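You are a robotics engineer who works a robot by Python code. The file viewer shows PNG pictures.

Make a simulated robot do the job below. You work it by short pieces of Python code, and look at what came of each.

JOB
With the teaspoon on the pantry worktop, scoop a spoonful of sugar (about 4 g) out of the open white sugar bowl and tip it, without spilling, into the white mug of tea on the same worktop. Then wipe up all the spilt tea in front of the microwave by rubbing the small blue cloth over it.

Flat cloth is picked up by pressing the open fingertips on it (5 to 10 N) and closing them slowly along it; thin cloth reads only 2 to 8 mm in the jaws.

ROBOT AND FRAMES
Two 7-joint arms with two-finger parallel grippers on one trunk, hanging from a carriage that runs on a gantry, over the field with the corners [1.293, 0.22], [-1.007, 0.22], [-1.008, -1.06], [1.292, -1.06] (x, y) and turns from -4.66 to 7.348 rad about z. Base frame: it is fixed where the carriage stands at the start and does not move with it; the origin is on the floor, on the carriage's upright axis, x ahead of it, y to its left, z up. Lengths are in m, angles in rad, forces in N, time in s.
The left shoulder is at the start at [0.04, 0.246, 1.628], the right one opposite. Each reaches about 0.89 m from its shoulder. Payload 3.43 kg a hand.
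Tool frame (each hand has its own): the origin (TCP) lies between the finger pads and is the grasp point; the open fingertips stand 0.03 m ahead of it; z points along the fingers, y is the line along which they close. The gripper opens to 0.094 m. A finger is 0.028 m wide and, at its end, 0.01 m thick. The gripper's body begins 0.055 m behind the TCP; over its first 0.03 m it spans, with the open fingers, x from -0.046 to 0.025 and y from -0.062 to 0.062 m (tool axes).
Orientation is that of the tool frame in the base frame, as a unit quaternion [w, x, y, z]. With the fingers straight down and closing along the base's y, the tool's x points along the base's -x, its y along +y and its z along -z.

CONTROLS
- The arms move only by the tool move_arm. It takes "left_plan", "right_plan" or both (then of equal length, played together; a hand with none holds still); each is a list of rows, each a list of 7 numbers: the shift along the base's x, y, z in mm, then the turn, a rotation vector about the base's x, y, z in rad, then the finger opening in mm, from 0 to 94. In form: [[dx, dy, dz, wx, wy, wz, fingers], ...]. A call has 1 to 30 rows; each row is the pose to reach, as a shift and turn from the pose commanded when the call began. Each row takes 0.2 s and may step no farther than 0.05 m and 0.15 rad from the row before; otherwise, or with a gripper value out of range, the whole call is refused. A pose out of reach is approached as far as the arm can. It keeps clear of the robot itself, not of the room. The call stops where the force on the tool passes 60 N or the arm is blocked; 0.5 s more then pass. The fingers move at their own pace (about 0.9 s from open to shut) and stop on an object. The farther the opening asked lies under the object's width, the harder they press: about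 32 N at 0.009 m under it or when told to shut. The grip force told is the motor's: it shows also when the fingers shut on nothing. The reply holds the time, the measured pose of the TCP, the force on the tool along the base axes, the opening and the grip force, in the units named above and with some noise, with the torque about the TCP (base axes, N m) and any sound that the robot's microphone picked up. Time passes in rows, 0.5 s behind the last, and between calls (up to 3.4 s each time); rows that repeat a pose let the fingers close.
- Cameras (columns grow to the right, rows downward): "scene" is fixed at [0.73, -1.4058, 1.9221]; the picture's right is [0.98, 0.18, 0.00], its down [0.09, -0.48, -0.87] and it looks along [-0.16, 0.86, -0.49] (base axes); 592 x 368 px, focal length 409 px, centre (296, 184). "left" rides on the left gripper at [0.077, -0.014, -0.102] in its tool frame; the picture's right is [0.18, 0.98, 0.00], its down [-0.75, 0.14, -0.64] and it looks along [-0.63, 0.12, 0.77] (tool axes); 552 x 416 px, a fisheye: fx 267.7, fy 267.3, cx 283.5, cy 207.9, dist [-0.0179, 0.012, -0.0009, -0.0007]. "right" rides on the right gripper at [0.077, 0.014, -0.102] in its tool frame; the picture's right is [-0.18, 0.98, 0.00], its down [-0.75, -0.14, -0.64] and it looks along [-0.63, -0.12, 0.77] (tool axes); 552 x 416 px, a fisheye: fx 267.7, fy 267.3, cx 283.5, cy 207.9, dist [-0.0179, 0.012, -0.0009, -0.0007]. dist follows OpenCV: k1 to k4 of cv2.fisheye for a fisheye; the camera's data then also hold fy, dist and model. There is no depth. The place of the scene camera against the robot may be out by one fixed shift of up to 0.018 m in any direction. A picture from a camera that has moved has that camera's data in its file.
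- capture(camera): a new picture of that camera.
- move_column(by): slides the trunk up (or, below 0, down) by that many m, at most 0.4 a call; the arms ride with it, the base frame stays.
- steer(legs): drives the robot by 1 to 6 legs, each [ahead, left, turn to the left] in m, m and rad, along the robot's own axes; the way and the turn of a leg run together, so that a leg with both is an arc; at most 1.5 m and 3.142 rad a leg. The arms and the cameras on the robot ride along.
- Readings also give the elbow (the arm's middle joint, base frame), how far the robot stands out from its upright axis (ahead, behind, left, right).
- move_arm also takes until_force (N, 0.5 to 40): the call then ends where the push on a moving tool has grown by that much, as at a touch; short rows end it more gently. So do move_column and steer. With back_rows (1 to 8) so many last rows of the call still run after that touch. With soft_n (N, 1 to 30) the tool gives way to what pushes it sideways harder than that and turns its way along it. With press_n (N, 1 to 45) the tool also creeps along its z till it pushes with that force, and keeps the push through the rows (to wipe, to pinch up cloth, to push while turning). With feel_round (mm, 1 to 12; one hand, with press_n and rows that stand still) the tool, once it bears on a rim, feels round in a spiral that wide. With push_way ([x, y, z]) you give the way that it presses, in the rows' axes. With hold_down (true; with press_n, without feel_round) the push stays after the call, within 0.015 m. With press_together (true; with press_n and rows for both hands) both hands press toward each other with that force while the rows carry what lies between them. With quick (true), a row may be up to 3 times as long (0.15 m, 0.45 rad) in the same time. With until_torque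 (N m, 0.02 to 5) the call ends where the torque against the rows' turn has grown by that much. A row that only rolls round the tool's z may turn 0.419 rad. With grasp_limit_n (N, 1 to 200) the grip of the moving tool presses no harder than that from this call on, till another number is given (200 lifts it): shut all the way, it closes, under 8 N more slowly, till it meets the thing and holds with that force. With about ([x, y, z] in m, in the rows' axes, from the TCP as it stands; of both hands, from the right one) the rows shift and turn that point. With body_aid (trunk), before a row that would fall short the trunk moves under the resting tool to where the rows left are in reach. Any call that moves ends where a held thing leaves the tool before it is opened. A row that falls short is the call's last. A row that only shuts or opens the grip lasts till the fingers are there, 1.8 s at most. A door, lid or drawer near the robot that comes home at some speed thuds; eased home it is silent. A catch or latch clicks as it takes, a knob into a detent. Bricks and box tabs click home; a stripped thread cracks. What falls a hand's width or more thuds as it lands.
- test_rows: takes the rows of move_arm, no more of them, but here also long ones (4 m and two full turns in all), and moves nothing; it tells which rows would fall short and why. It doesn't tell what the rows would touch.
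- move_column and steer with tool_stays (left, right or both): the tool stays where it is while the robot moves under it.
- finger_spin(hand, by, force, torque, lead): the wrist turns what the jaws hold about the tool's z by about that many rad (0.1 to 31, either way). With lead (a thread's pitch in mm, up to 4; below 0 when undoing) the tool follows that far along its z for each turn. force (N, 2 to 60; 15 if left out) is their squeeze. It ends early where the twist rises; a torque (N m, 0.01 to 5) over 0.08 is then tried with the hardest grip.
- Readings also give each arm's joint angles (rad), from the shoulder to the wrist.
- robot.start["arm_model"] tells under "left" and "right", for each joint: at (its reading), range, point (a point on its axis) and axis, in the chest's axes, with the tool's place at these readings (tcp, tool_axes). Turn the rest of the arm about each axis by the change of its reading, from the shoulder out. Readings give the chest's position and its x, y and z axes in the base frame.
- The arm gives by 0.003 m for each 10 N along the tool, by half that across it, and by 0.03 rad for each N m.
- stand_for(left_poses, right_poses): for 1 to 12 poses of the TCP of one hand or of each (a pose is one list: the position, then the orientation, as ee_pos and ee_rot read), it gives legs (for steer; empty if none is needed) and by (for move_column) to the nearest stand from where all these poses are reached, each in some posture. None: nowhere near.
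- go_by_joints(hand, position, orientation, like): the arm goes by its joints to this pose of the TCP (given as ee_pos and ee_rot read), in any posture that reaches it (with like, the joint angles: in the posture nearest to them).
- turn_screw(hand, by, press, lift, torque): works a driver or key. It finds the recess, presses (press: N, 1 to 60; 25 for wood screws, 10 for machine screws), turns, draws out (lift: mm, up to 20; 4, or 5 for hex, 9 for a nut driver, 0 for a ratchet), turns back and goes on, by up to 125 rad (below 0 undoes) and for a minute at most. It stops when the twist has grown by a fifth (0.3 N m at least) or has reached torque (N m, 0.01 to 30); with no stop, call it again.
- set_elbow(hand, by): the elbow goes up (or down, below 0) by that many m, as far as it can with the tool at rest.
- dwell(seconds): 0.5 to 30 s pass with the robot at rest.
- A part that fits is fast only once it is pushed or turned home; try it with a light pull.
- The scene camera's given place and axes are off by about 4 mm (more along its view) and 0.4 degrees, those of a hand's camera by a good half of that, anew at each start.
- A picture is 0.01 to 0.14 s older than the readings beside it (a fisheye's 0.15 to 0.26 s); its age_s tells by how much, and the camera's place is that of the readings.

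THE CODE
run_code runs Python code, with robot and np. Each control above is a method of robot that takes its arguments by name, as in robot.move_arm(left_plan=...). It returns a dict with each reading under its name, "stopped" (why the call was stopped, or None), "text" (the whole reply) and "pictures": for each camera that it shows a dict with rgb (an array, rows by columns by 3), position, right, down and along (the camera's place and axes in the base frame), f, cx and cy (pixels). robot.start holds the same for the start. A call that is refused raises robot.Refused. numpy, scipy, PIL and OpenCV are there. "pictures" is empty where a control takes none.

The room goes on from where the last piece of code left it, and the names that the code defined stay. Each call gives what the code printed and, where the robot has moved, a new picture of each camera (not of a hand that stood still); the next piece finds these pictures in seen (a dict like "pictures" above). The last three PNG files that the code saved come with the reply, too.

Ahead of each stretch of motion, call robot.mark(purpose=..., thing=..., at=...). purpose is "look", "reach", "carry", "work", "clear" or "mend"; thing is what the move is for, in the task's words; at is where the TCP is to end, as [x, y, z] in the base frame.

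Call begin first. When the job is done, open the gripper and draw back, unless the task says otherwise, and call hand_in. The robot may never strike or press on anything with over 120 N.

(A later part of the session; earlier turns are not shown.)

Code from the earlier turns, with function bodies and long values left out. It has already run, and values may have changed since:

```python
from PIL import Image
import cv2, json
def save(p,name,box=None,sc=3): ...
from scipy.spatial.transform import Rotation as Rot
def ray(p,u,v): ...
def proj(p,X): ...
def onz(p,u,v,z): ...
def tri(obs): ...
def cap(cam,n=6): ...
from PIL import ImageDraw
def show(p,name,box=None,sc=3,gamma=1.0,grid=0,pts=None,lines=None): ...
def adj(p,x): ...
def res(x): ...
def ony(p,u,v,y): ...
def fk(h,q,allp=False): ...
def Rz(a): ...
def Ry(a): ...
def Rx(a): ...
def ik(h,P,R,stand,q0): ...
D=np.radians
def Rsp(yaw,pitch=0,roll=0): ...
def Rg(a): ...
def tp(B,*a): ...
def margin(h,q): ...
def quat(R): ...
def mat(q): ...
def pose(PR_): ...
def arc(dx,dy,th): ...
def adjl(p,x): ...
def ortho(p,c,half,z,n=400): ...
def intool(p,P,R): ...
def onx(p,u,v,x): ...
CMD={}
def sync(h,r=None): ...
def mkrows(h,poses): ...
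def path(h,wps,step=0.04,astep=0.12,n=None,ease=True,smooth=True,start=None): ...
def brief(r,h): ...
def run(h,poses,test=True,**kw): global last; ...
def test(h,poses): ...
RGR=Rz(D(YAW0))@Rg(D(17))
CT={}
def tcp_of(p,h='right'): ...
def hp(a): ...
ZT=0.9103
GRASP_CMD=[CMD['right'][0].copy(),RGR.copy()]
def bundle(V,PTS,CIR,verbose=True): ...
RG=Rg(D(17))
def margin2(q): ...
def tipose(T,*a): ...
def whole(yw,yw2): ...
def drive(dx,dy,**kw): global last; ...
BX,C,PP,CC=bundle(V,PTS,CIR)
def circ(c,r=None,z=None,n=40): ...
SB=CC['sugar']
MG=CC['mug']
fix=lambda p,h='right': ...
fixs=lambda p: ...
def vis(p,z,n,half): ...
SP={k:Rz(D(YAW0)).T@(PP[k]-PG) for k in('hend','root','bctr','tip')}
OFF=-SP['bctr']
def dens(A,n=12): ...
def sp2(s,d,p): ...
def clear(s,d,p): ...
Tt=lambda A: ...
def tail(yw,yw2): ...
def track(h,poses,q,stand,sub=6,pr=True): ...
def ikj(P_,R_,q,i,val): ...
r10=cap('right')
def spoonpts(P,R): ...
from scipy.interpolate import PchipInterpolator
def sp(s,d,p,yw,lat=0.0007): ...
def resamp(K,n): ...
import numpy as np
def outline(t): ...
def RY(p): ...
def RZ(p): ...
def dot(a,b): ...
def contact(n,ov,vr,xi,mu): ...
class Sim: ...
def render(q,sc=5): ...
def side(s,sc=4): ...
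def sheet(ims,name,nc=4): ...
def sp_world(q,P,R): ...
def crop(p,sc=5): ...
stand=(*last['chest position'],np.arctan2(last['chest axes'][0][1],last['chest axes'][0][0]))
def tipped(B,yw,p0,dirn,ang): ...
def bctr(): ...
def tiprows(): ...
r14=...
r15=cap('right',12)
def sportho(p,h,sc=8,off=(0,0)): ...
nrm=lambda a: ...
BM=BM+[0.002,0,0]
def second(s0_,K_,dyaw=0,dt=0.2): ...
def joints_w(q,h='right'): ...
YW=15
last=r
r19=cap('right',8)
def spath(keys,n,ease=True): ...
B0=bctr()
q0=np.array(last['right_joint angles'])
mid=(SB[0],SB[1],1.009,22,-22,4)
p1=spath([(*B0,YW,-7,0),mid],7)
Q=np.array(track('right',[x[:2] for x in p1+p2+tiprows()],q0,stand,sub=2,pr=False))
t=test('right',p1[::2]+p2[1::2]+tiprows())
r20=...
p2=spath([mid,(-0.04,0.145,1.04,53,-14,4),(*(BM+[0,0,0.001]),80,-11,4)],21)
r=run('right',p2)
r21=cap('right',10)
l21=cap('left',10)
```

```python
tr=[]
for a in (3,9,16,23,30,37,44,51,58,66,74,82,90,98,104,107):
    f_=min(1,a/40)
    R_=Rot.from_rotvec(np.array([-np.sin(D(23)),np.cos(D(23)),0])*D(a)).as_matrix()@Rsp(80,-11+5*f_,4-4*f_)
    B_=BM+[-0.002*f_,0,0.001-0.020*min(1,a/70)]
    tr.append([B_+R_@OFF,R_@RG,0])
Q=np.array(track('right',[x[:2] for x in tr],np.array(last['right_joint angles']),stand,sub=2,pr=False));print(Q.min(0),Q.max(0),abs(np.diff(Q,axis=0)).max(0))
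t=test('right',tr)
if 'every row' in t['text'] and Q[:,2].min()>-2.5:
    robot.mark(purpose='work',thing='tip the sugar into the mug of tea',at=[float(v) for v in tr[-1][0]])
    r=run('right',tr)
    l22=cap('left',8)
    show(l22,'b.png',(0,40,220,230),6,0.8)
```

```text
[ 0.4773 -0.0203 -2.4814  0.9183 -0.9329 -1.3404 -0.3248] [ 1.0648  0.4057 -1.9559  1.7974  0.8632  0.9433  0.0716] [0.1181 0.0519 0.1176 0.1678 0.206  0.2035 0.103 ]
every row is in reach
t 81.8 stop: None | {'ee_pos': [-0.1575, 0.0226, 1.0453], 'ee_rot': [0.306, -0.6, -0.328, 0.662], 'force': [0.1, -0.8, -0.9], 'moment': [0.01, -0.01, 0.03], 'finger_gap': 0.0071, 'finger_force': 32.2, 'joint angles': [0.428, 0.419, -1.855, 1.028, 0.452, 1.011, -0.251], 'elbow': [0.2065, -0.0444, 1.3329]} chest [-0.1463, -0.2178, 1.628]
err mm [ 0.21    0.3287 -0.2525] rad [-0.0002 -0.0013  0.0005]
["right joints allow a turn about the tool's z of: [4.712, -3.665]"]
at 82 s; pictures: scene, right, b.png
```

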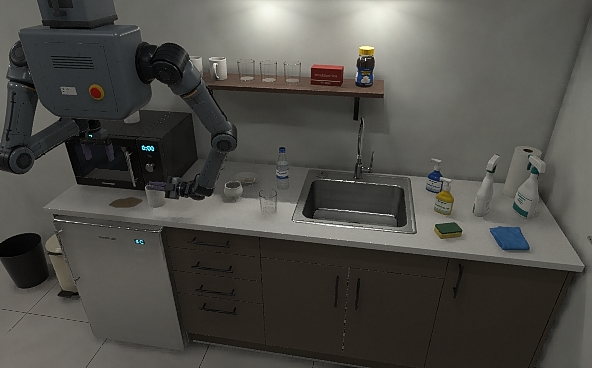

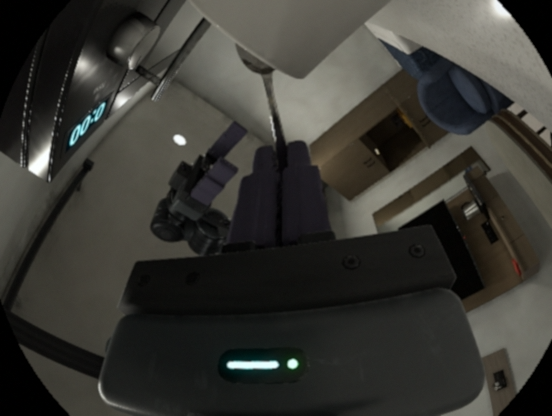

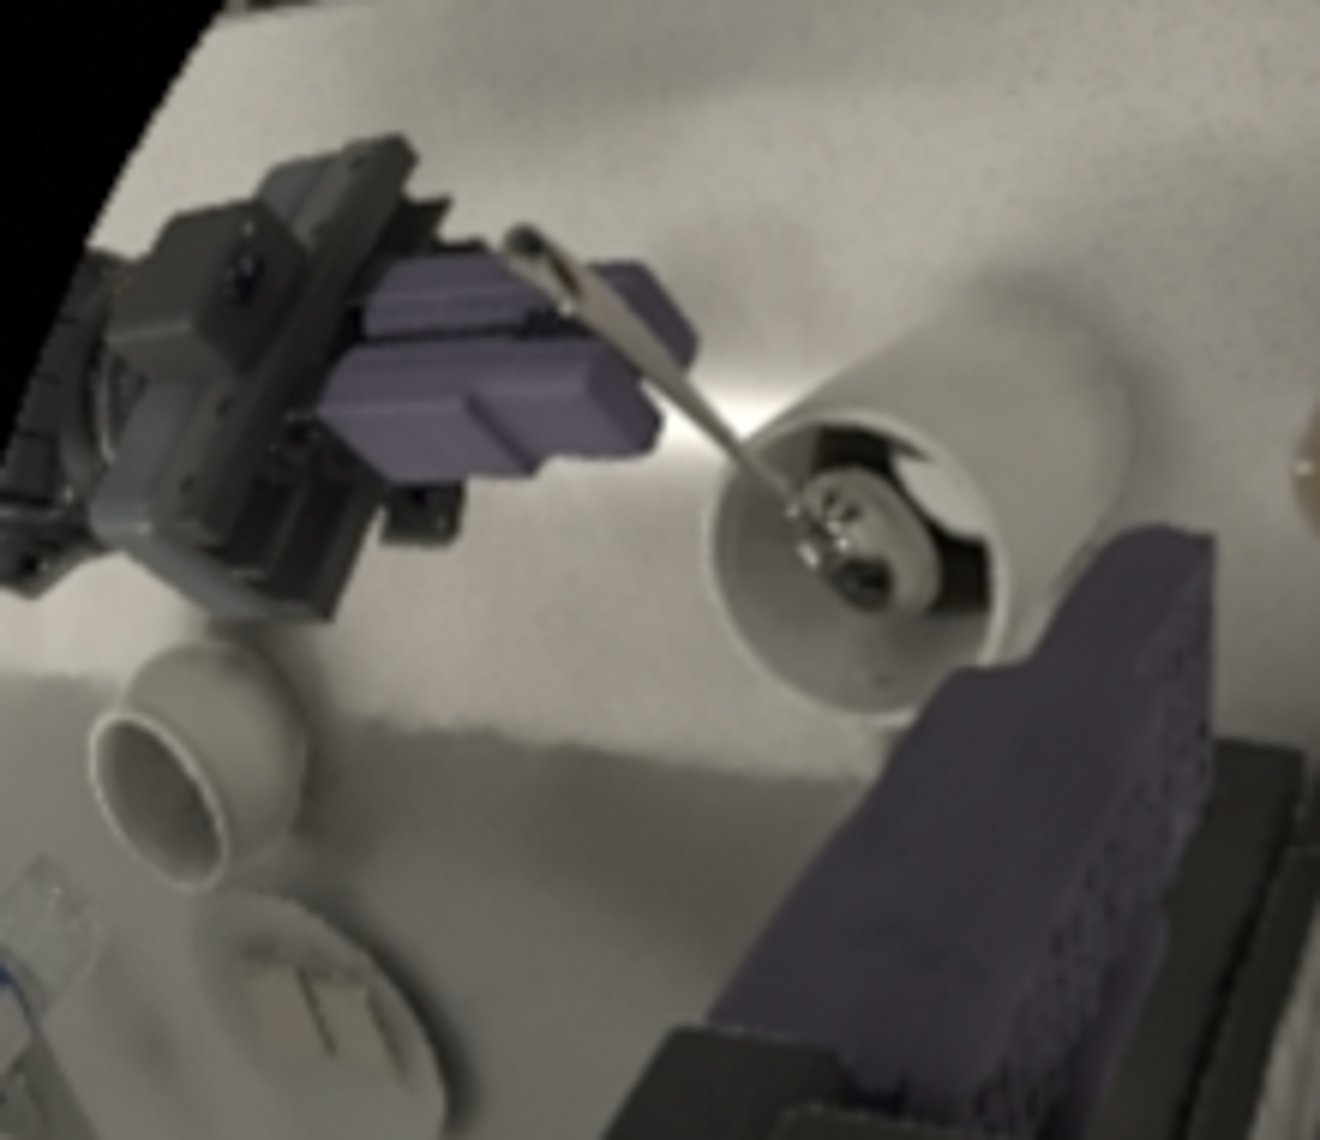

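```python
P0,R0_,_=CMD['right']
PL_=GRASP_CMD[0]+[0,-0.004,0]
w1=tipped(BM+[0.008,0.0,0.022],80,-6,23,97)
wp=[(*w1,0),(*tp([0.13,0.05,1.04],35,22,28),0),(PL_+[-0.02,-0.004,0.075],tp([0,0,0],3,3)[1],0),(PL_+[0,0,0.012],RGR,0)]
pb=path('right',wp,step=0.036,astep=0.125)
for P_,R_,_ in pb: print('tip',(P_+R_@RG.T@SP['tip']).round(3),'tcp',P_.round(3),'cam',(P_+R_@CT['right']['position']).round(3))
Q=np.array(track('right',[x[:2] for x in pb],np.array(last['right_joint angles']),stand,sub=2))
t=test('right',pb)
```

```text
tip [-0.221  0.095  1.003] tcp [-0.157  0.022  1.059] cam [-0.06   0.082  0.999]
tip [-0.215  0.096  1.027] tcp [-0.156  0.02   1.085] cam [-0.055  0.083  1.035]
tip [-0.201  0.096  1.028] tcp [-0.152  0.018  1.091] cam [-0.043  0.077  1.053]
tip [-0.18   0.096  1.023] tcp [-0.141  0.016  1.091] cam [-0.026  0.068  1.064]
tip [-0.152  0.095  1.019] tcp [-0.126  0.014  1.091] cam [-0.006  0.057  1.075]
tip [-0.119  0.092  1.016] tcp [-0.106  0.011  1.091] cam [0.018 0.047 1.087]
tip [-0.082  0.089  1.014] tcp [-0.082  0.009  1.091] cam [0.043 0.037 1.1  ]
tip [-0.043  0.086  1.013] tcp [-0.056  0.007  1.091] cam [0.07  0.026 1.112]
tip [-0.001  0.081  1.014] tcp [-0.027  0.005  1.091] cam [0.097 0.017 1.125]
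tip [0.041 0.077 1.017] tcp [0.002 0.003 1.091] cam [0.123 0.008 1.137]
tip [0.083 0.072 1.02 ] tcp [0.032 0.002 1.091] cam [ 0.147 -0.     1.149]
tip [0.123 0.066 1.025] tcp [0.061 0.001 1.091] cam [ 0.17  -0.007  1.16 ]
tip [0.161 0.061 1.029] tcp [0.089 0.001 1.091] cam [ 0.191 -0.012  1.17 ]
tip [0.201 0.054 1.028] tcp [0.123 0.002 1.088] cam [ 0.218 -0.013  1.174]
tip [0.246 0.049 1.025] tcp [0.161 0.004 1.082] cam [ 0.25  -0.012  1.174]
tip [0.291 0.043 1.02 ] tcp [0.201 0.006 1.074] cam [ 0.283 -0.01   1.172]
tip [0.336 0.038 1.013] tcp [0.24  0.009 1.063] cam [ 0.315 -0.008  1.166]
tip [0.376 0.033 1.005] tcp [0.275 0.012 1.049] cam [ 0.343 -0.004  1.158]
tip [0.409 0.028 0.996] tcp [0.305 0.015 1.034] cam [0.365 0.001 1.148]
tip [0.433 0.023 0.985] tcp [0.327 0.017 1.018] cam [0.378 0.005 1.135]
tip [0.447 0.023 0.963] tcp [0.34  0.019 0.992] cam [0.387 0.007 1.111]
tip [0.455 0.024 0.938] tcp [0.346 0.021 0.965] cam [0.391 0.008 1.085]
tip [0.457 0.024 0.926] tcp [0.349 0.022 0.953] cam [0.393 0.009 1.073]
[ 0.49  0.48 -1.91  1.16  0.45  0.91 -0.28] sv 0.074 elbow [ 0.226 -0.033  1.345]
[ 0.6   0.57 -2.01  1.38  0.41  0.73 -0.33] sv 0.087 elbow [ 0.254 -0.011  1.372]
[ 0.66  0.63 -2.05  1.52  0.37  0.55 -0.37] sv 0.095 elbow [ 0.272 -0.004  1.389]
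[ 0.67  0.69 -2.06  1.63  0.35  0.39 -0.38] sv 0.1 elbow [ 0.289 -0.006  1.4  ]
[ 0.69  0.75 -2.08  1.72  0.33  0.25 -0.39] sv 0.105 elbow [ 0.306 -0.011  1.412]
[ 0.7   0.81 -2.09  1.81  0.32  0.11 -0.4 ] sv 0.109 elbow [ 0.322 -0.017  1.424]
[ 0.71  0.88 -2.1   1.89  0.31 -0.02 -0.4 ] sv 0.11 elbow [ 0.339 -0.026  1.437]
[ 0.71  0.94 -2.11  1.96  0.3  -0.14 -0.41] sv 0.102 elbow [ 0.354 -0.035  1.45 ]
[ 0.72  1.   -2.12  2.02  0.3  -0.26 -0.41] sv 0.091 elbow [ 0.368 -0.045  1.463]
[ 0.72  1.06 -2.12  2.07  0.29 -0.36 -0.41] sv 0.082 elbow [ 0.38  -0.055  1.476]
[ 0.73  1.12 -2.13  2.11  0.28 -0.47 -0.4 ] sv 0.073 elbow [ 0.389 -0.065  1.488]
[ 0.73  1.16 -2.13  2.15  0.27 -0.58 -0.39] sv 0.064 elbow [ 0.397 -0.073  1.499]
[ 0.75  1.2  -2.13  2.17  0.23 -0.66 -0.34] sv 0.058 elbow [ 0.404 -0.079  1.509]
[ 0.78  1.26 -2.12  2.16  0.11 -0.68 -0.24] sv 0.056 elbow [ 0.411 -0.086  1.524]
[ 0.82  1.3  -2.1   2.13 -0.01 -0.68 -0.14] sv 0.057 elbow [ 0.417 -0.093  1.537]
[ 0.84  1.33 -2.08  2.08 -0.13 -0.66 -0.04] sv 0.061 elbow [ 0.42  -0.098  1.546]
[ 0.86  1.34 -2.07  2.01 -0.24 -0.64  0.05] sv 0.065 elbow [ 0.421 -0.098  1.549]
[ 0.87  1.33 -2.06  1.92 -0.34 -0.62  0.14] sv 0.07 elbow [ 0.419 -0.092  1.547]
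[ 0.88  1.28 -2.04  1.82 -0.44 -0.6   0.23] sv 0.075 elbow [ 0.414 -0.082  1.538]
[ 0.87  1.22 -2.03  1.72 -0.53 -0.58  0.33] sv 0.08 elbow [ 0.405 -0.067  1.525]
[ 0.83  1.15 -2.04  1.6  -0.5  -0.56  0.35] sv 0.085 elbow [ 0.394 -0.056  1.506]
[ 0.78  1.07 -2.05  1.49 -0.47 -0.54  0.36] sv 0.089 elbow [ 0.381 -0.046  1.486]
[ 0.76  1.04 -2.05  1.43 -0.45 -0.53  0.37] sv 0.091 elbow [ 0.374 -0.043  1.476]
every row is in reach
at 82 s; pictures: scene
```

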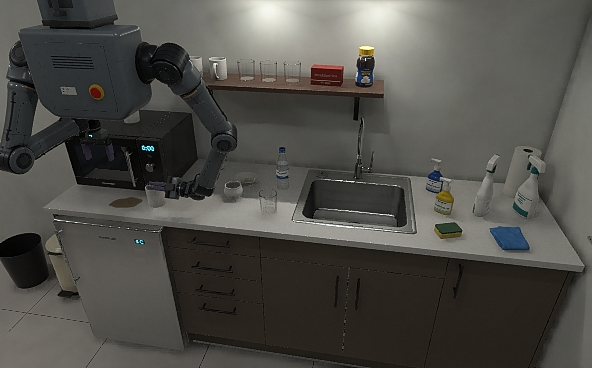

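```python
wp[0]=(*tipped(BM+[0.008,0.0,0.030],80,-6,23,97),0);wp[1]=(*tp([0.13,0.05,1.045],35,22,28),0);wp[3]=(PL_+[0,0,0.009],RGR,0)
pb=path('right',wp,step=0.036,astep=0.125)
robot.mark(purpose='carry',thing='teaspoon back to its place',at=[float(v) for v in PL_])
r=run('right',pb)
r23=cap('right')
if r['stopped'] is None:
    r=run('right',path('right',[(PL_+[0,0,-0.002],RGR,0)],n=6,ease=False),until_force=2.5)
l23=cap('left',10)
show(l23,'b.png',(0,20,330,230),4.5,0.8)
```

```text
t 86.7 stop: None | {'ee_pos': [0.3478, 0.0202, 0.951], 'ee_rot': [-0.004, 0.989, 0.018, 0.147], 'force': [0.1, -0.2, 0.2], 'moment': [0.01, 0.02, -0.03], 'finger_gap': 0.0071, 'finger_force': 32.0, 'joint angles': [0.752, 1.031, -2.046, 1.426, -0.442, -0.527, 0.363], 'elbow': [0.375, -0.0434, 1.4751]} chest [-0.1471, -0.2191, 1.6286]
err mm [-0.7 -1.3  1.4] rad [0.0026 0.0016 0.0054]
["right joints allow a turn about the tool's z of: [5.76, -3.665]"]
t 88.3 stop: stopped in row 5 (right hand): the force on the tool changed by as much as was asked; the commanded pose now lies on the row's line, as far along as the tool got | {'ee_pos': [0.3484, 0.021, 0.9439], 'ee_rot': [-0.004, 0.989, 0.017, 0.147], 'force': [-0.2, -0.3, 2.1], 'moment': [0.0, 0.0, -0.01], 'finger_gap': 0.0071, 'finger_force': 32.5, 'joint angles': [0.738, 1.012, -2.044, 1.395, -0.431, -0.515, 0.36], 'elbow': [0.3711, -0.0427, 1.4696]} chest [-0.1471, -0.2191, 1.6285]
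err mm [-0.1 -0.5  5.3] rad [0.0029 0.0016 0.0034]
["right joints allow a turn about the tool's z of: [5.76, -3.665]", "stopped in row 5 (right hand): the force on the tool changed by as much as was asked; the commanded pose now lies on the row's line, as far along as the tool got"]
at 88 s; pictures: scene, right, b.png
```

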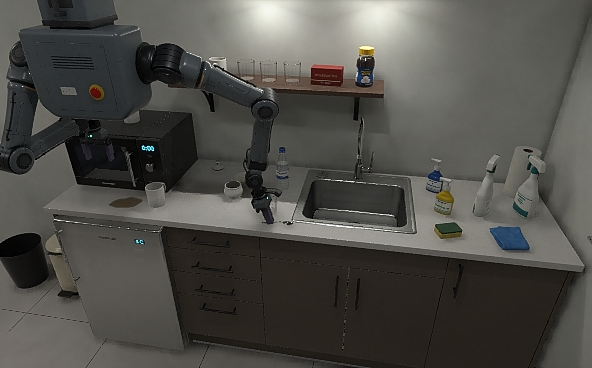

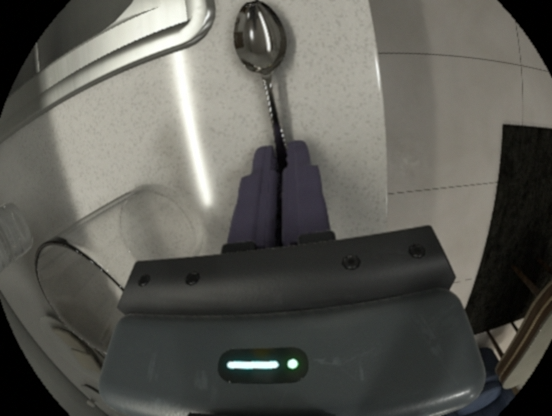

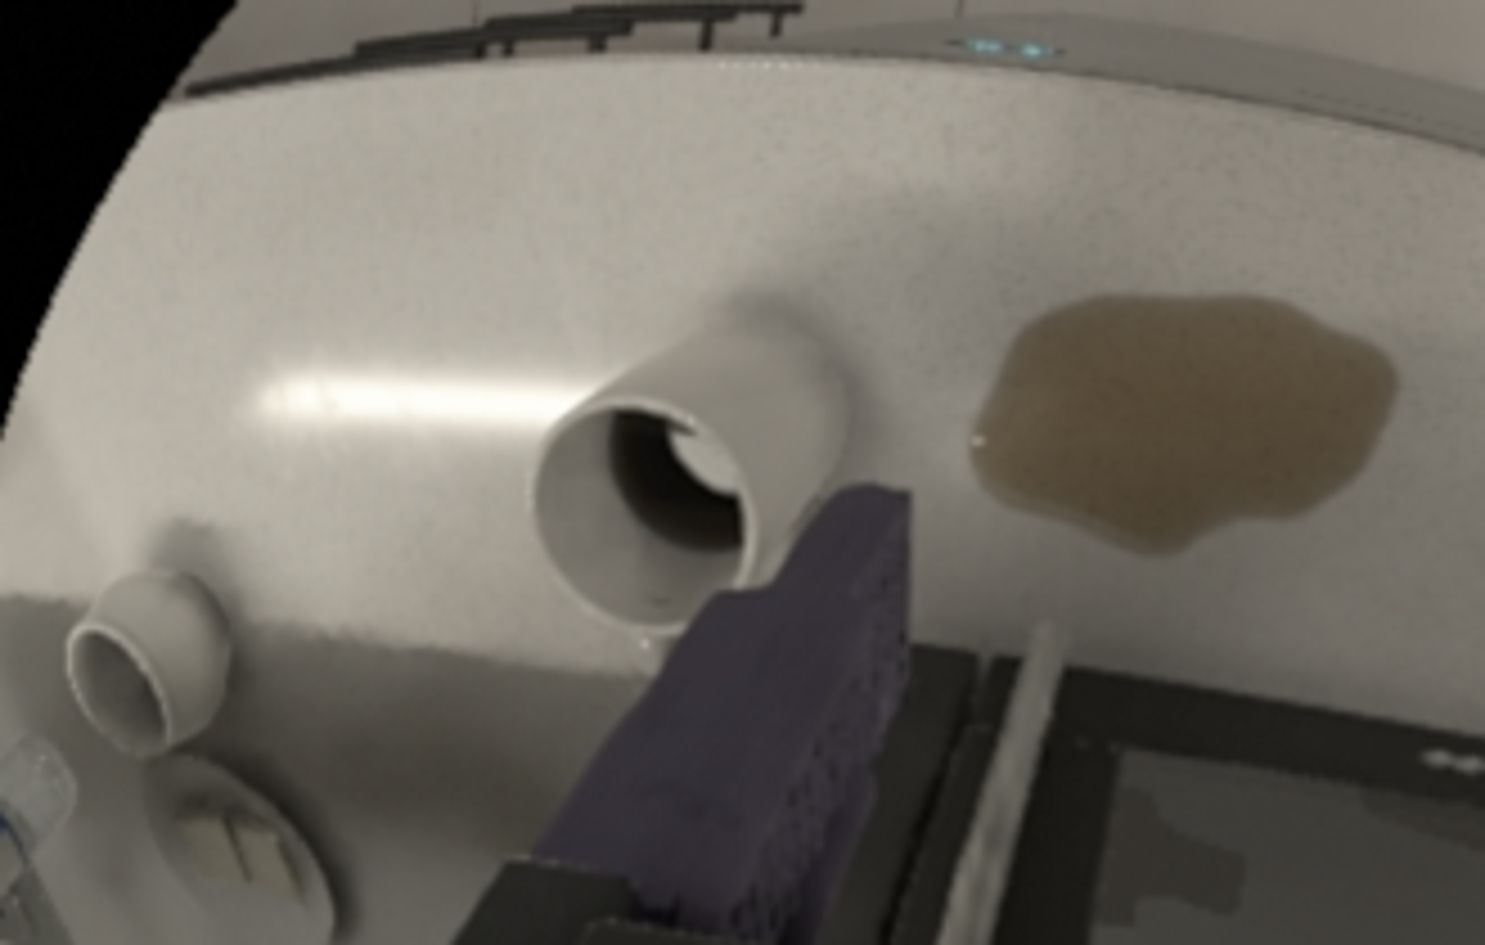

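```python
Lc=fix(l23,'left')
def topview(p,x0,x1,y0,y1,z=ZT,sc=3000,gamma=0.8,grid=0.02):
    xs=np.arange(x0,x1,1/sc);ys=np.arange(y1,y0,-1/sc);X,Y=np.meshgrid(xs,ys)
    uv=proj(p,np.stack([X.ravel(),Y.ravel(),np.full(X.size,z)],1)).astype(np.float32)
    a=cv2.remap(np.asarray(p['rgb'],np.float32),uv[:,0].reshape(X.shape),uv[:,1].reshape(X.shape),cv2.INTER_CUBIC)
    im=Image.fromarray((np.clip(a/255,0,1)**gamma*255).astype(np.uint8));d=ImageDraw.Draw(im)
    if grid:
        for x in np.arange(np.ceil(x0/grid)*grid,x1,grid):
            d.text(((x-x0)*sc+2,2),'%.2f'%x,fill='yellow')
            for y in np.arange(np.ceil(y0/grid)*grid,y1,grid): d.ellipse([(x-x0)*sc-1,(y1-y)*sc-1,(x-x0)*sc+1,(y1-y)*sc+1],fill='yellow')
        for y in np.arange(np.ceil(y0/grid)*grid,y1,grid): d.text((2,(y1-y)*sc-5),'%.2f'%y,fill='yellow')
    return im,a,X,Y
im,a,X,Y=topview(Lc,-0.6,-0.15,-0.07,0.2);im.save('a.png')
m=(a[...,0]-a[...,2])/(a.sum(2)+1)>0.09
cs,_=cv2.findContours(m.astype(np.uint8),cv2.RETR_EXTERNAL,cv2.CHAIN_APPROX_NONE);c=max(cs,key=cv2.contourArea)[::12,0]
SPILL=np.stack([X[c[:,1],c[:,0]],Y[c[:,1],c[:,0]],np.full(len(c),ZT)],1);print(SPILL.min(0),SPILL.max(0))
show(r10,'b.png',(440,110,552,290),7,0.55,10)
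topview(fixs(cap('scene',10)),1.22,1.5,-0.06,0.24,z=ZT+0.008)[0].save('c.png')
for y in (0.11,0.12,0.13): print(y,ony(Lc,233,159,y),ony(Lc,213,235,y),ony(C['s0'],134,186,y),ony(C['s0'],123,147,y))
print(onz(Lc,300,179,ZT+0.012))
```

```text
[-0.4277  0.0187  0.9103] [-0.291   0.1177  0.9103]
0.11 [-0.3331  0.11    0.9871] [-0.3353  0.11    1.1292] [-0.3237  0.11    0.9783] [-0.3348  0.11    1.1787]
0.12 [-0.3315  0.12    0.9702] [-0.3338  0.12    1.12  ] [-0.3307  0.12    0.9721] [-0.3418  0.12    1.1738]
0.13 [-0.3298  0.13    0.9534] [-0.3323  0.13    1.1108] [-0.3376  0.13    0.9658] [-0.3489  0.13    1.1689]
[-0.4428  0.165   0.9223]
at 88 s; pictures: a.png, b.png, c.png
```

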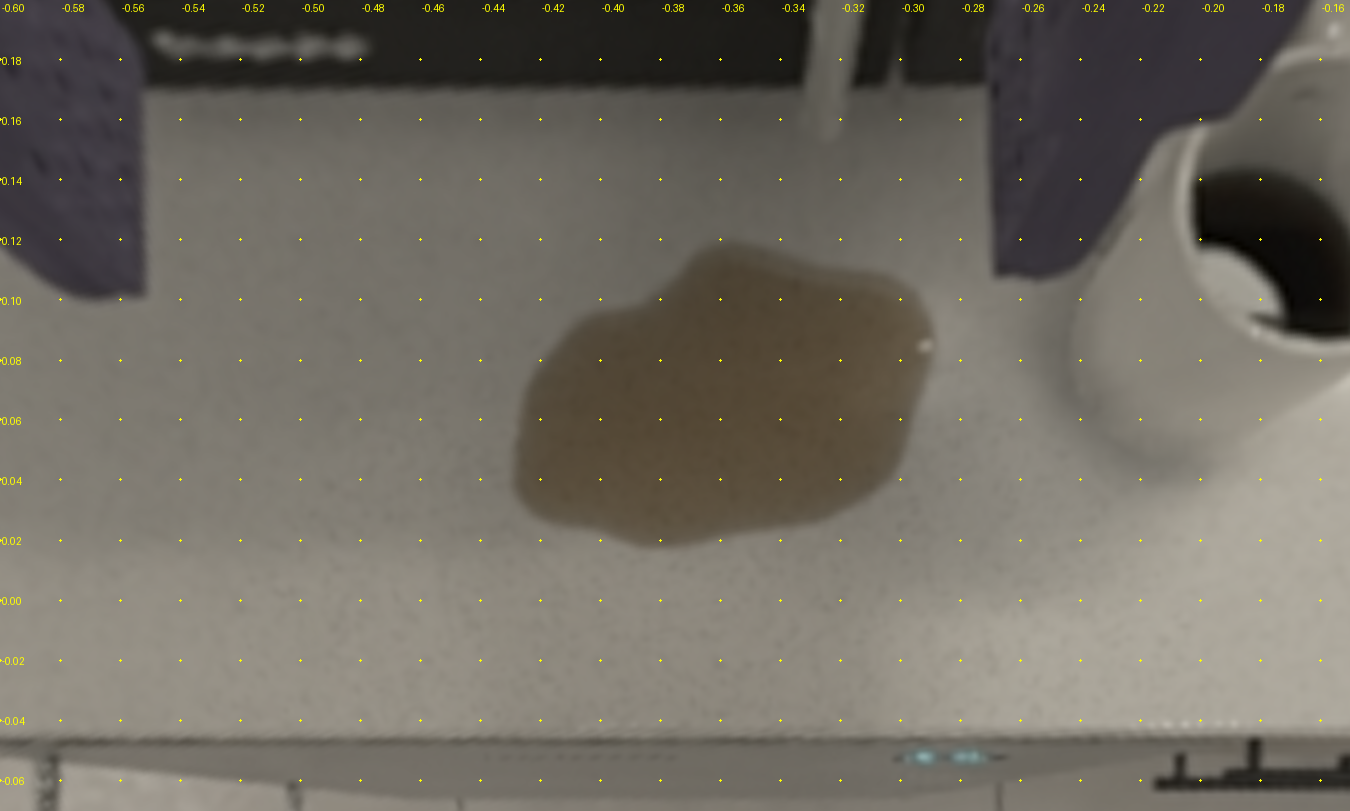

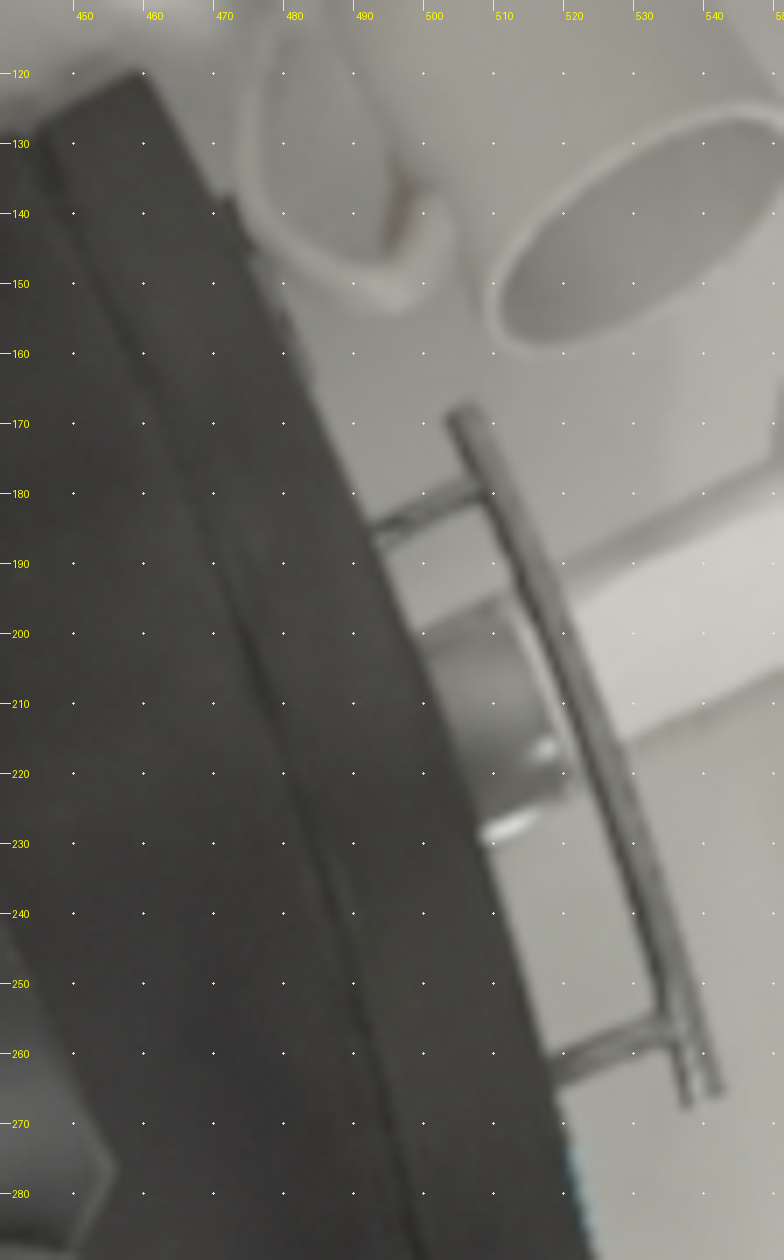

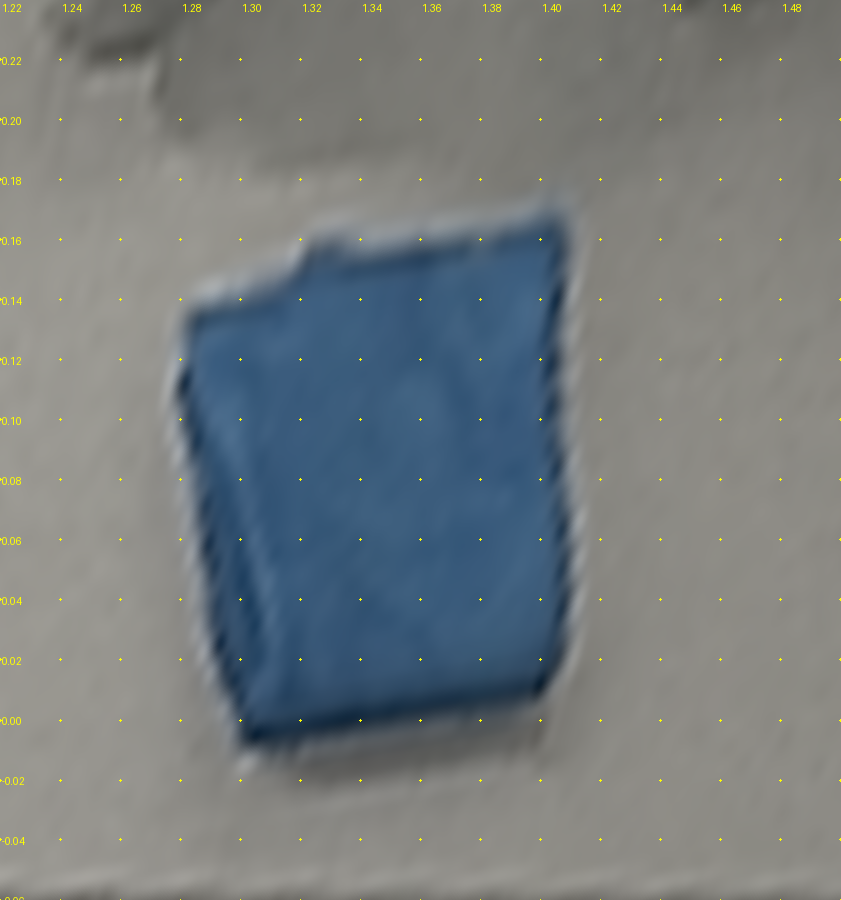

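```python
CMD['right']=[np.array([0.3485,0.0215,0.9428]),RGR,0]
RD=mat([0,0,1,0]);RC=Rz(D(96))@RD
stand=(*last['chest position'],np.arctan2(last['chest axes'][0][1],last['chest axes'][0][0]))
Pu=np.array([0.345,0.02,1.09]);qu=ikj(Pu,RC,np.array([-0.1,0.2,0.6,1.7,0,-1.6,-0.8]),4,-0.1);print(qu.round(2),joints_w(qu))
robot.mark(purpose='clear',thing='teaspoon',at=[0.345,0.018,1.03])
P0=CMD['right'][0]
ps=[[P0,RGR,22]]+path('right',[(P0+[-0.003,-0.004,0.085],RGR,22)],n=5,start=[P0,RGR,22])
r=run('right',ps)
r24=cap('right');q0=np.array(r['right_joint angles'])
for f_ in (0.2,0.4,0.6,0.8,1):
    p,R_=fk('right',q0+(qu-q0)*f_);print((np.array(stand[:3])+Rz(stand[3])@p).round(3),(Rz(stand[3])@R_)[:,2].round(2))
```

```text
[-0.13 -0.19  0.94  1.86 -0.1  -1.63 -0.94] [array([ 0.058, -0.201,  1.292]), array([ 0.287, -0.032,  1.276]), array([0.345, 0.02 , 1.28 ])]
t 90.4 stop: None | {'ee_pos': [0.3446, 0.0166, 1.0285], 'ee_rot': [-0.005, 0.989, 0.016, 0.148], 'force': [-0.3, 0.1, -0.1], 'moment': [0.01, -0.02, -0.01], 'finger_gap': 0.0222, 'finger_force': 0.1, 'joint angles': [0.853, 1.244, -1.991, 1.724, -0.585, -0.63, 0.358], 'elbow': [0.4085, -0.0726, 1.5314]} chest [-0.1471, -0.2191, 1.6286]
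err mm [-0.9 -0.9  0.7] rad [ 0.0052 -0.0003  0.0017]
["right joints allow a turn about the tool's z of: [2.793, -3.491]"]
[0.132 0.232 1.087] [ 0.06  0.45 -0.89]
[0.032 0.358 1.222] [-0.03  0.69 -0.72]
[0.112 0.398 1.295] [ 0.1  0.7 -0.7]
[0.271 0.296 1.222] [ 0.19  0.44 -0.88]
[0.345 0.02  1.09 ] [-0. -0. -1.]
at 90 s; pictures: scene, right
```

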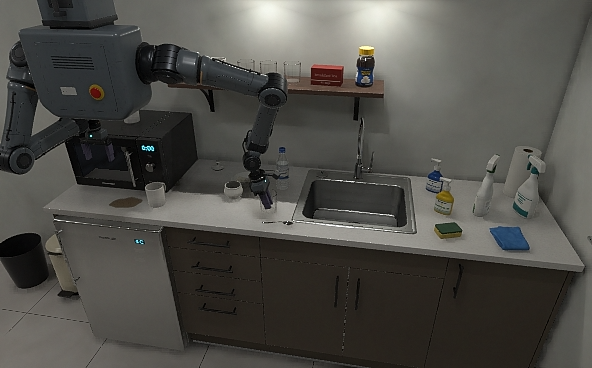

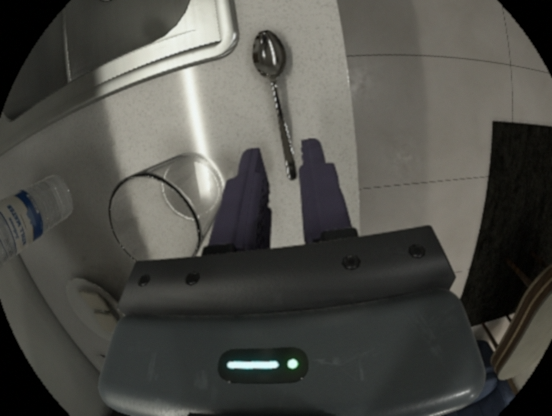

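```python
robot.mark(purpose='reach',thing='small blue cloth',at=[1.347,0.078,0.945])
r=drive(0.985,0.03)
r25=cap('right',8);s25=cap('scene');l25=cap('left')
show(r25,'a.png',(100,0,400,260),4.5,0.7,20)
topview(fix(r25),1.22,1.5,-0.06,0.24,z=ZT+0.008)[0].save('b.png')
```

```text
time_s: 95.6
left_ee_pos: [0.6085, 0.0339, 1.1987]
left_ee_rot: [0.001, 0.719, -0.695, 0.0]
left_force: [0.1, 0.6, 0.4]
left_moment: [0.0, 0.01, 0.03]
left_finger_gap: 0.0939
left_finger_force: 0.0
left_joint angles: [-0.623, 0.126, -0.126, 2.431, 0.124, -1.799, 0.054]
left_elbow: [0.5674, -0.3236, 1.3381]
right_ee_pos: [1.3341, 0.0628, 1.0287]
right_ee_rot: [-0.004, 0.989, 0.025, 0.147]
right_force: [-0.4, 0.4, -0.2]
right_moment: [-0.01, -0.03, -0.01]
right_finger_gap: 0.0222
right_finger_force: 0.0
right_joint angles: [0.853, 1.244, -1.991, 1.724, -0.586, -0.63, 0.36]
right_elbow: [1.4031, -0.024, 1.5301]
trunk travel left (down, up): [-0.781, 0.0]
robot x, y, heading: [0.8436, -0.1805, 1.61]
stands out: [0.295, 0.202, 0.343, 0.63]
chest position: [0.8472, -0.1792, 1.628]
chest axes: [[-0.036, 0.9994, 0.0], [-0.9994, -0.036, 0.0001], [0.0001, 0.0, 1.0]]
at 96 s; pictures: scene, right, left, a.png, b.png
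```

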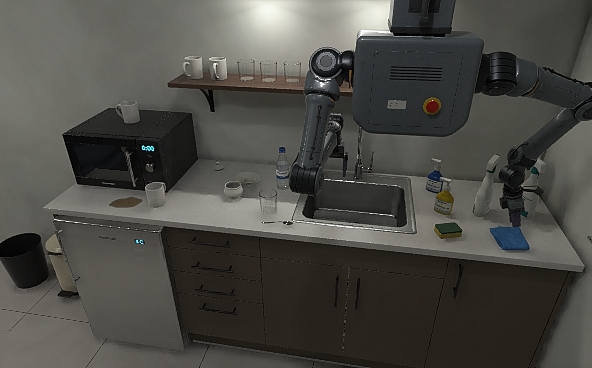

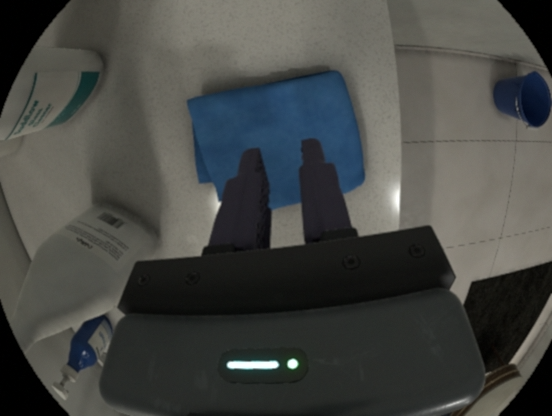

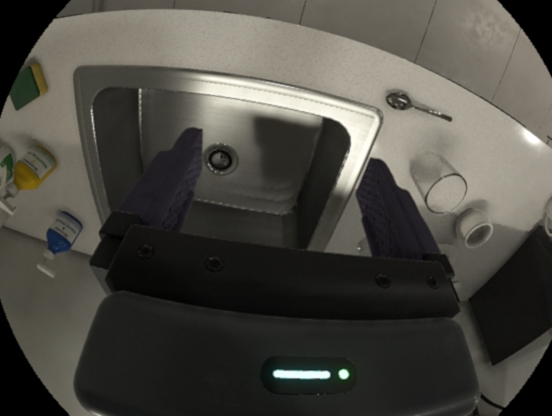

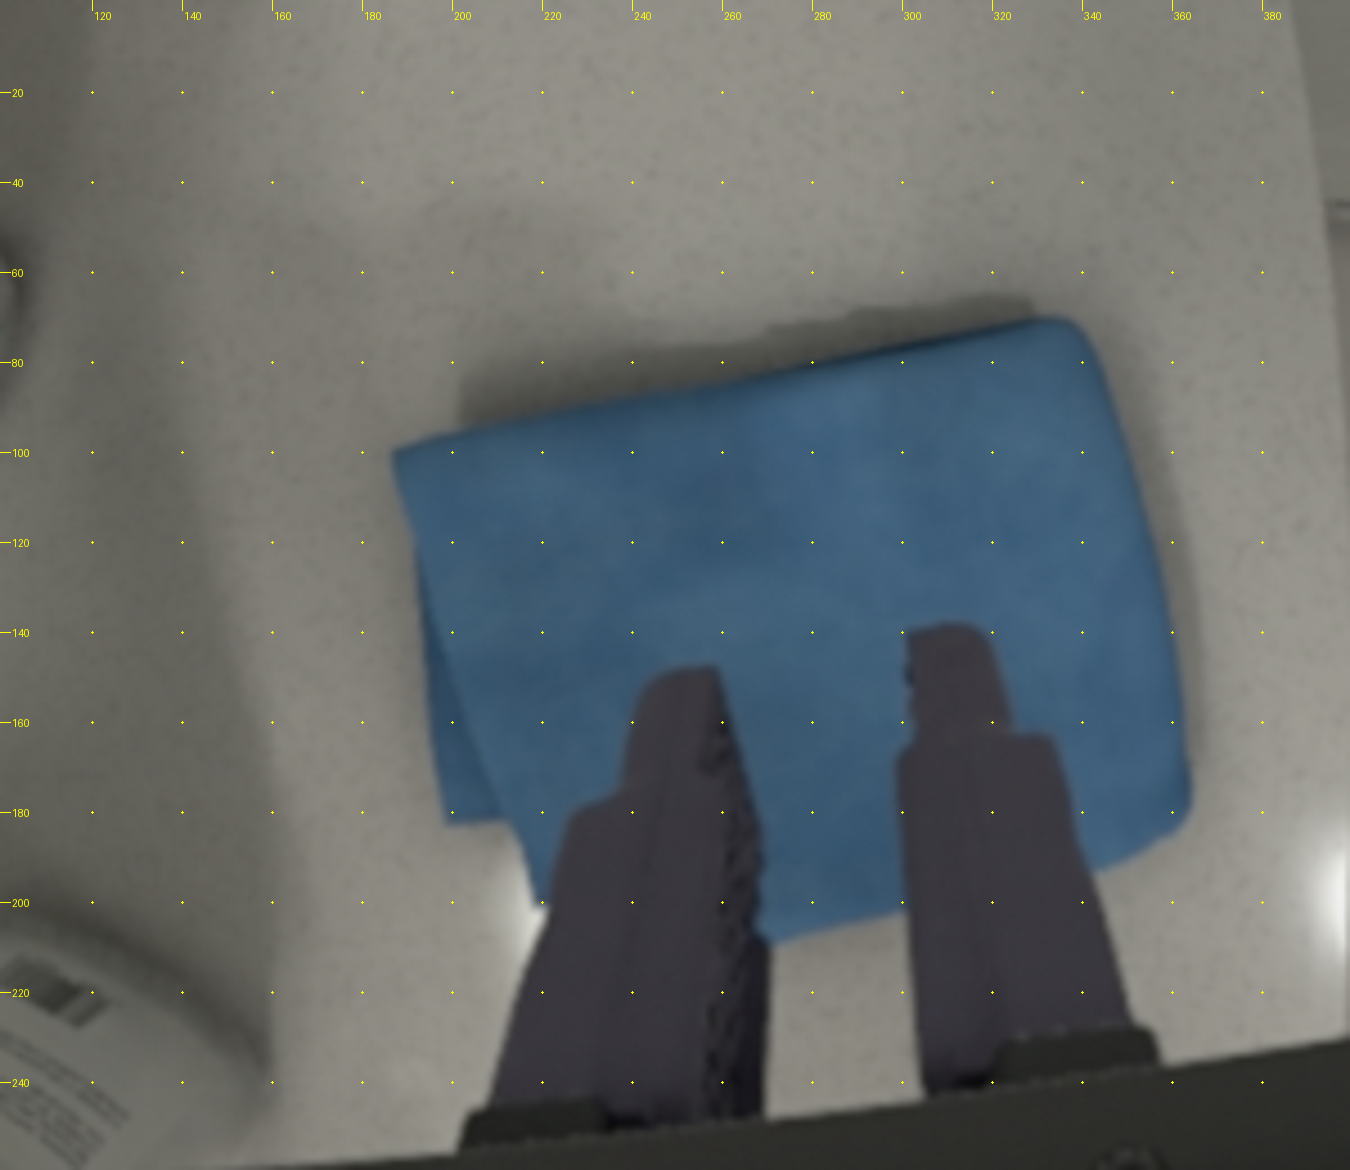

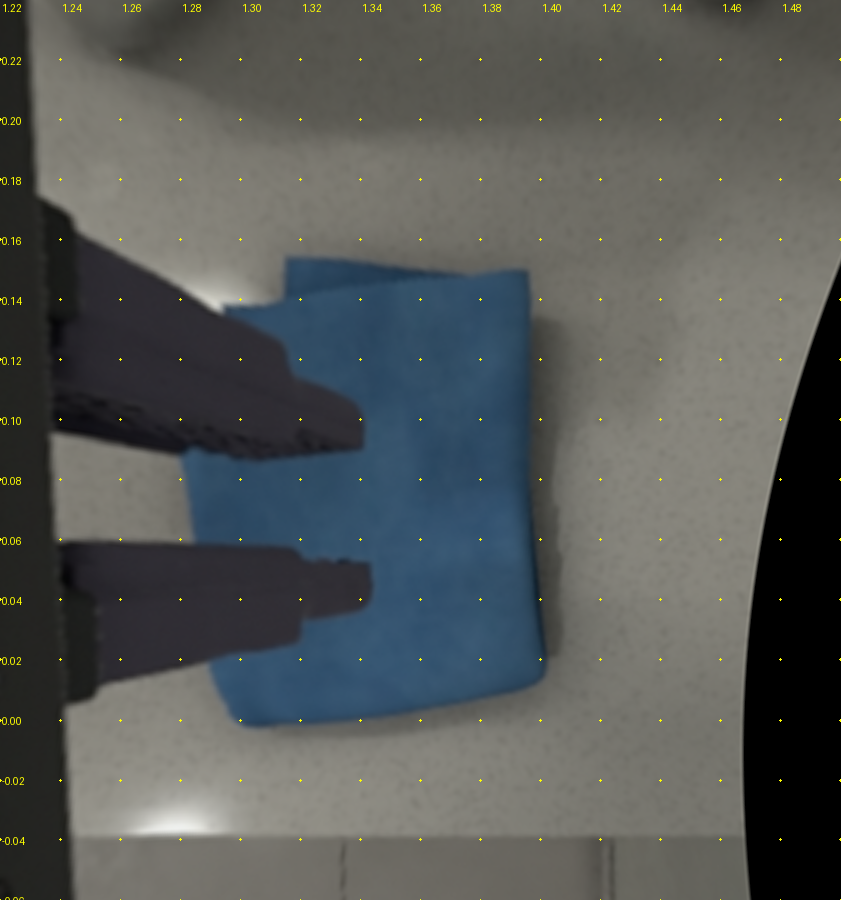

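```python
print(CMD['right'][0]);sync('right');CMD['right'][2]=22
RC=Rz(D(4))@Rg(0)
PC=np.array([1.344,0.075,0.960])
ps=path('right',[(PC,RC,68)],step=0.025,astep=0.1)
for k,p in enumerate(ps): p[2]=min(68,22+16*(k+1))
t=test('right',ps+[[PC+[0,0,-0.02],RC,68]])
if 'every row' in t['text']:
    r=run('right',ps)
    r26=cap('right')
    r=run('right',[[PC,RC,68]]*10,press_n=8)
    r27=cap('right');show(cap('scene'),'a.png',(470,190,560,270),11,0.7)
```

```text
[1.336  0.0651 1.0272]
every row is in reach
t 97.7 stop: None | {'ee_pos': [1.3428, 0.0743, 0.9608], 'ee_rot': [-0.003, 0.999, 0.033, 0.001], 'force': [0.5, -0.2, 0.0], 'moment': [-0.03, 0.0, -0.02], 'finger_gap': 0.0673, 'finger_force': 0.0, 'joint angles': [0.735, 1.14, -1.983, 1.381, -0.349, -0.14, 0.199], 'elbow': [1.3834, -0.016, 1.4973]} chest [0.8476, -0.1791, 1.628]
err mm [-1.2 -0.7  0.8] rad [ 0.0061 -0.0018 -0.0038]
["right joints allow a turn about the tool's z of: [3.142, -3.316]"]
t 99.9 stop: None | {'ee_pos': [1.3434, 0.075, 0.9533], 'ee_rot': [-0.003, 0.999, 0.033, 0.0], 'force': [-1.2, -0.9, 7.9], 'mean force': [-0.45, -0.29, 4.23], 'moment': [-0.05, 0.02, -0.02], 'finger_gap': 0.0671, 'finger_force': 0.2, 'joint angles': [0.719, 1.117, -1.979, 1.346, -0.34, -0.126, 0.201], 'elbow': [1.3802, -0.0158, 1.4896]} chest [0.8476, -0.1794, 1.6282]
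err mm [-0.6  0.  -6.7] rad [ 0.006   0.0002 -0.0038]
["right joints allow a turn about the tool's z of: [3.142, -3.316]"]
at 100 s; pictures: scene, right, a.png
```

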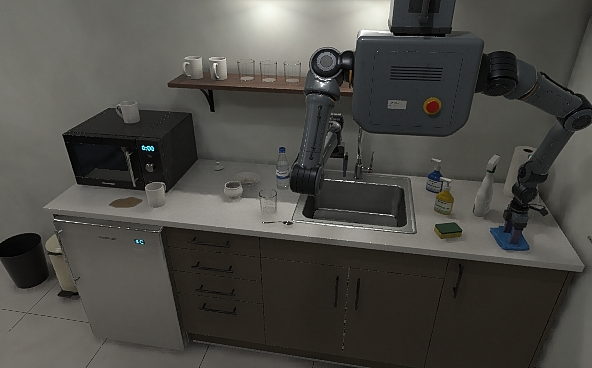

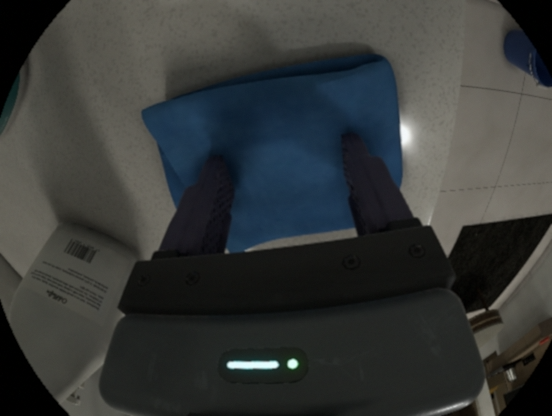

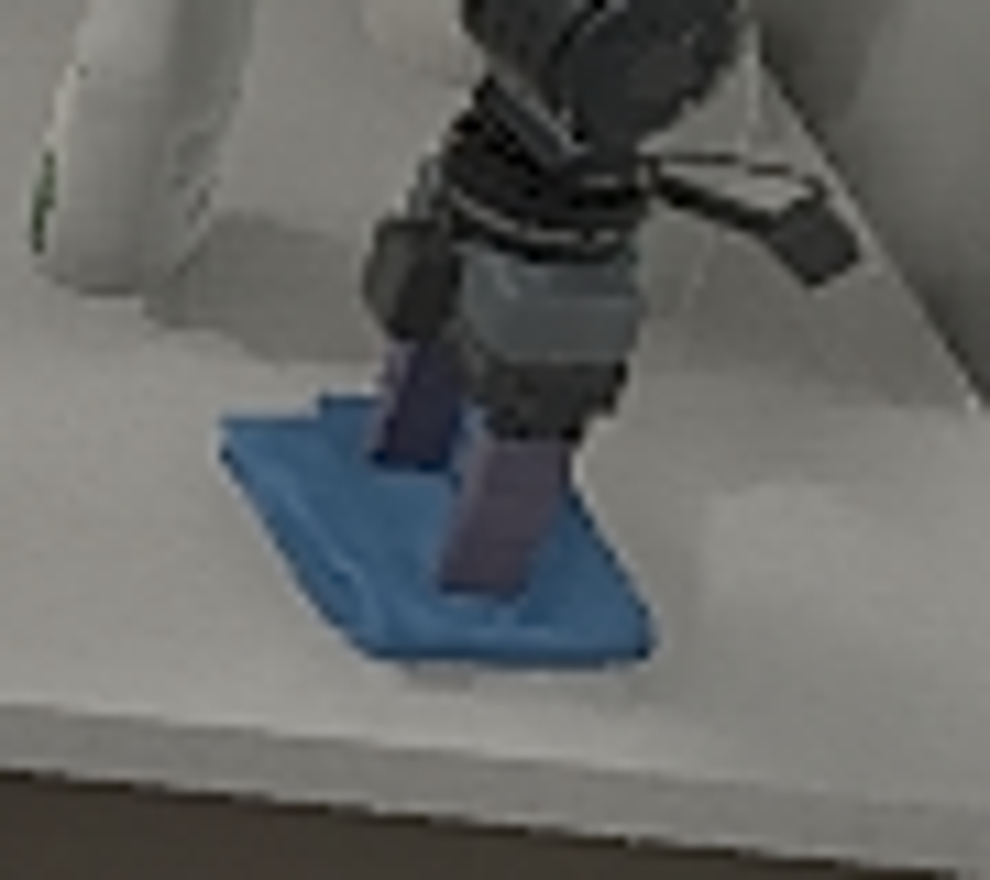

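```python
PC=np.array([1.344,0.075,0.9505]);CMD['right']=[PC,RC,68]
r=run('right',[[PC,RC,g] for g in (64,60,56,52,48,44,40,36,0,0)],press_n=8)
r28=cap('right');show(cap('scene'),'a.png',(470,190,560,270),11,0.7);show(r28,'b.png',(120,20,420,270),4,0.6)
```

```text
t 104.7 stop: None | {'ee_pos': [1.3434, 0.0758, 0.9543], 'ee_rot': [-0.002, 0.999, 0.032, 0.003], 'force': [-0.1, -0.1, 9.3], 'mean force': [0.13, -0.01, 8.19], 'moment': [-0.01, -0.02, 0.02], 'finger_gap': 0.0184, 'finger_force': 31.0, 'joint angles': [0.717, 1.119, -1.976, 1.349, -0.346, -0.133, 0.201], 'elbow': [1.3802, -0.0158, 1.4896]} chest [0.8477, -0.1793, 1.6282]
err mm [-0.6  0.8  3.8] rad [ 0.0042 -0.0059 -0.0058]
["right joints allow a turn about the tool's z of: [3.142, -3.491]"]
at 106 s; pictures: scene, right, a.png, b.png
```

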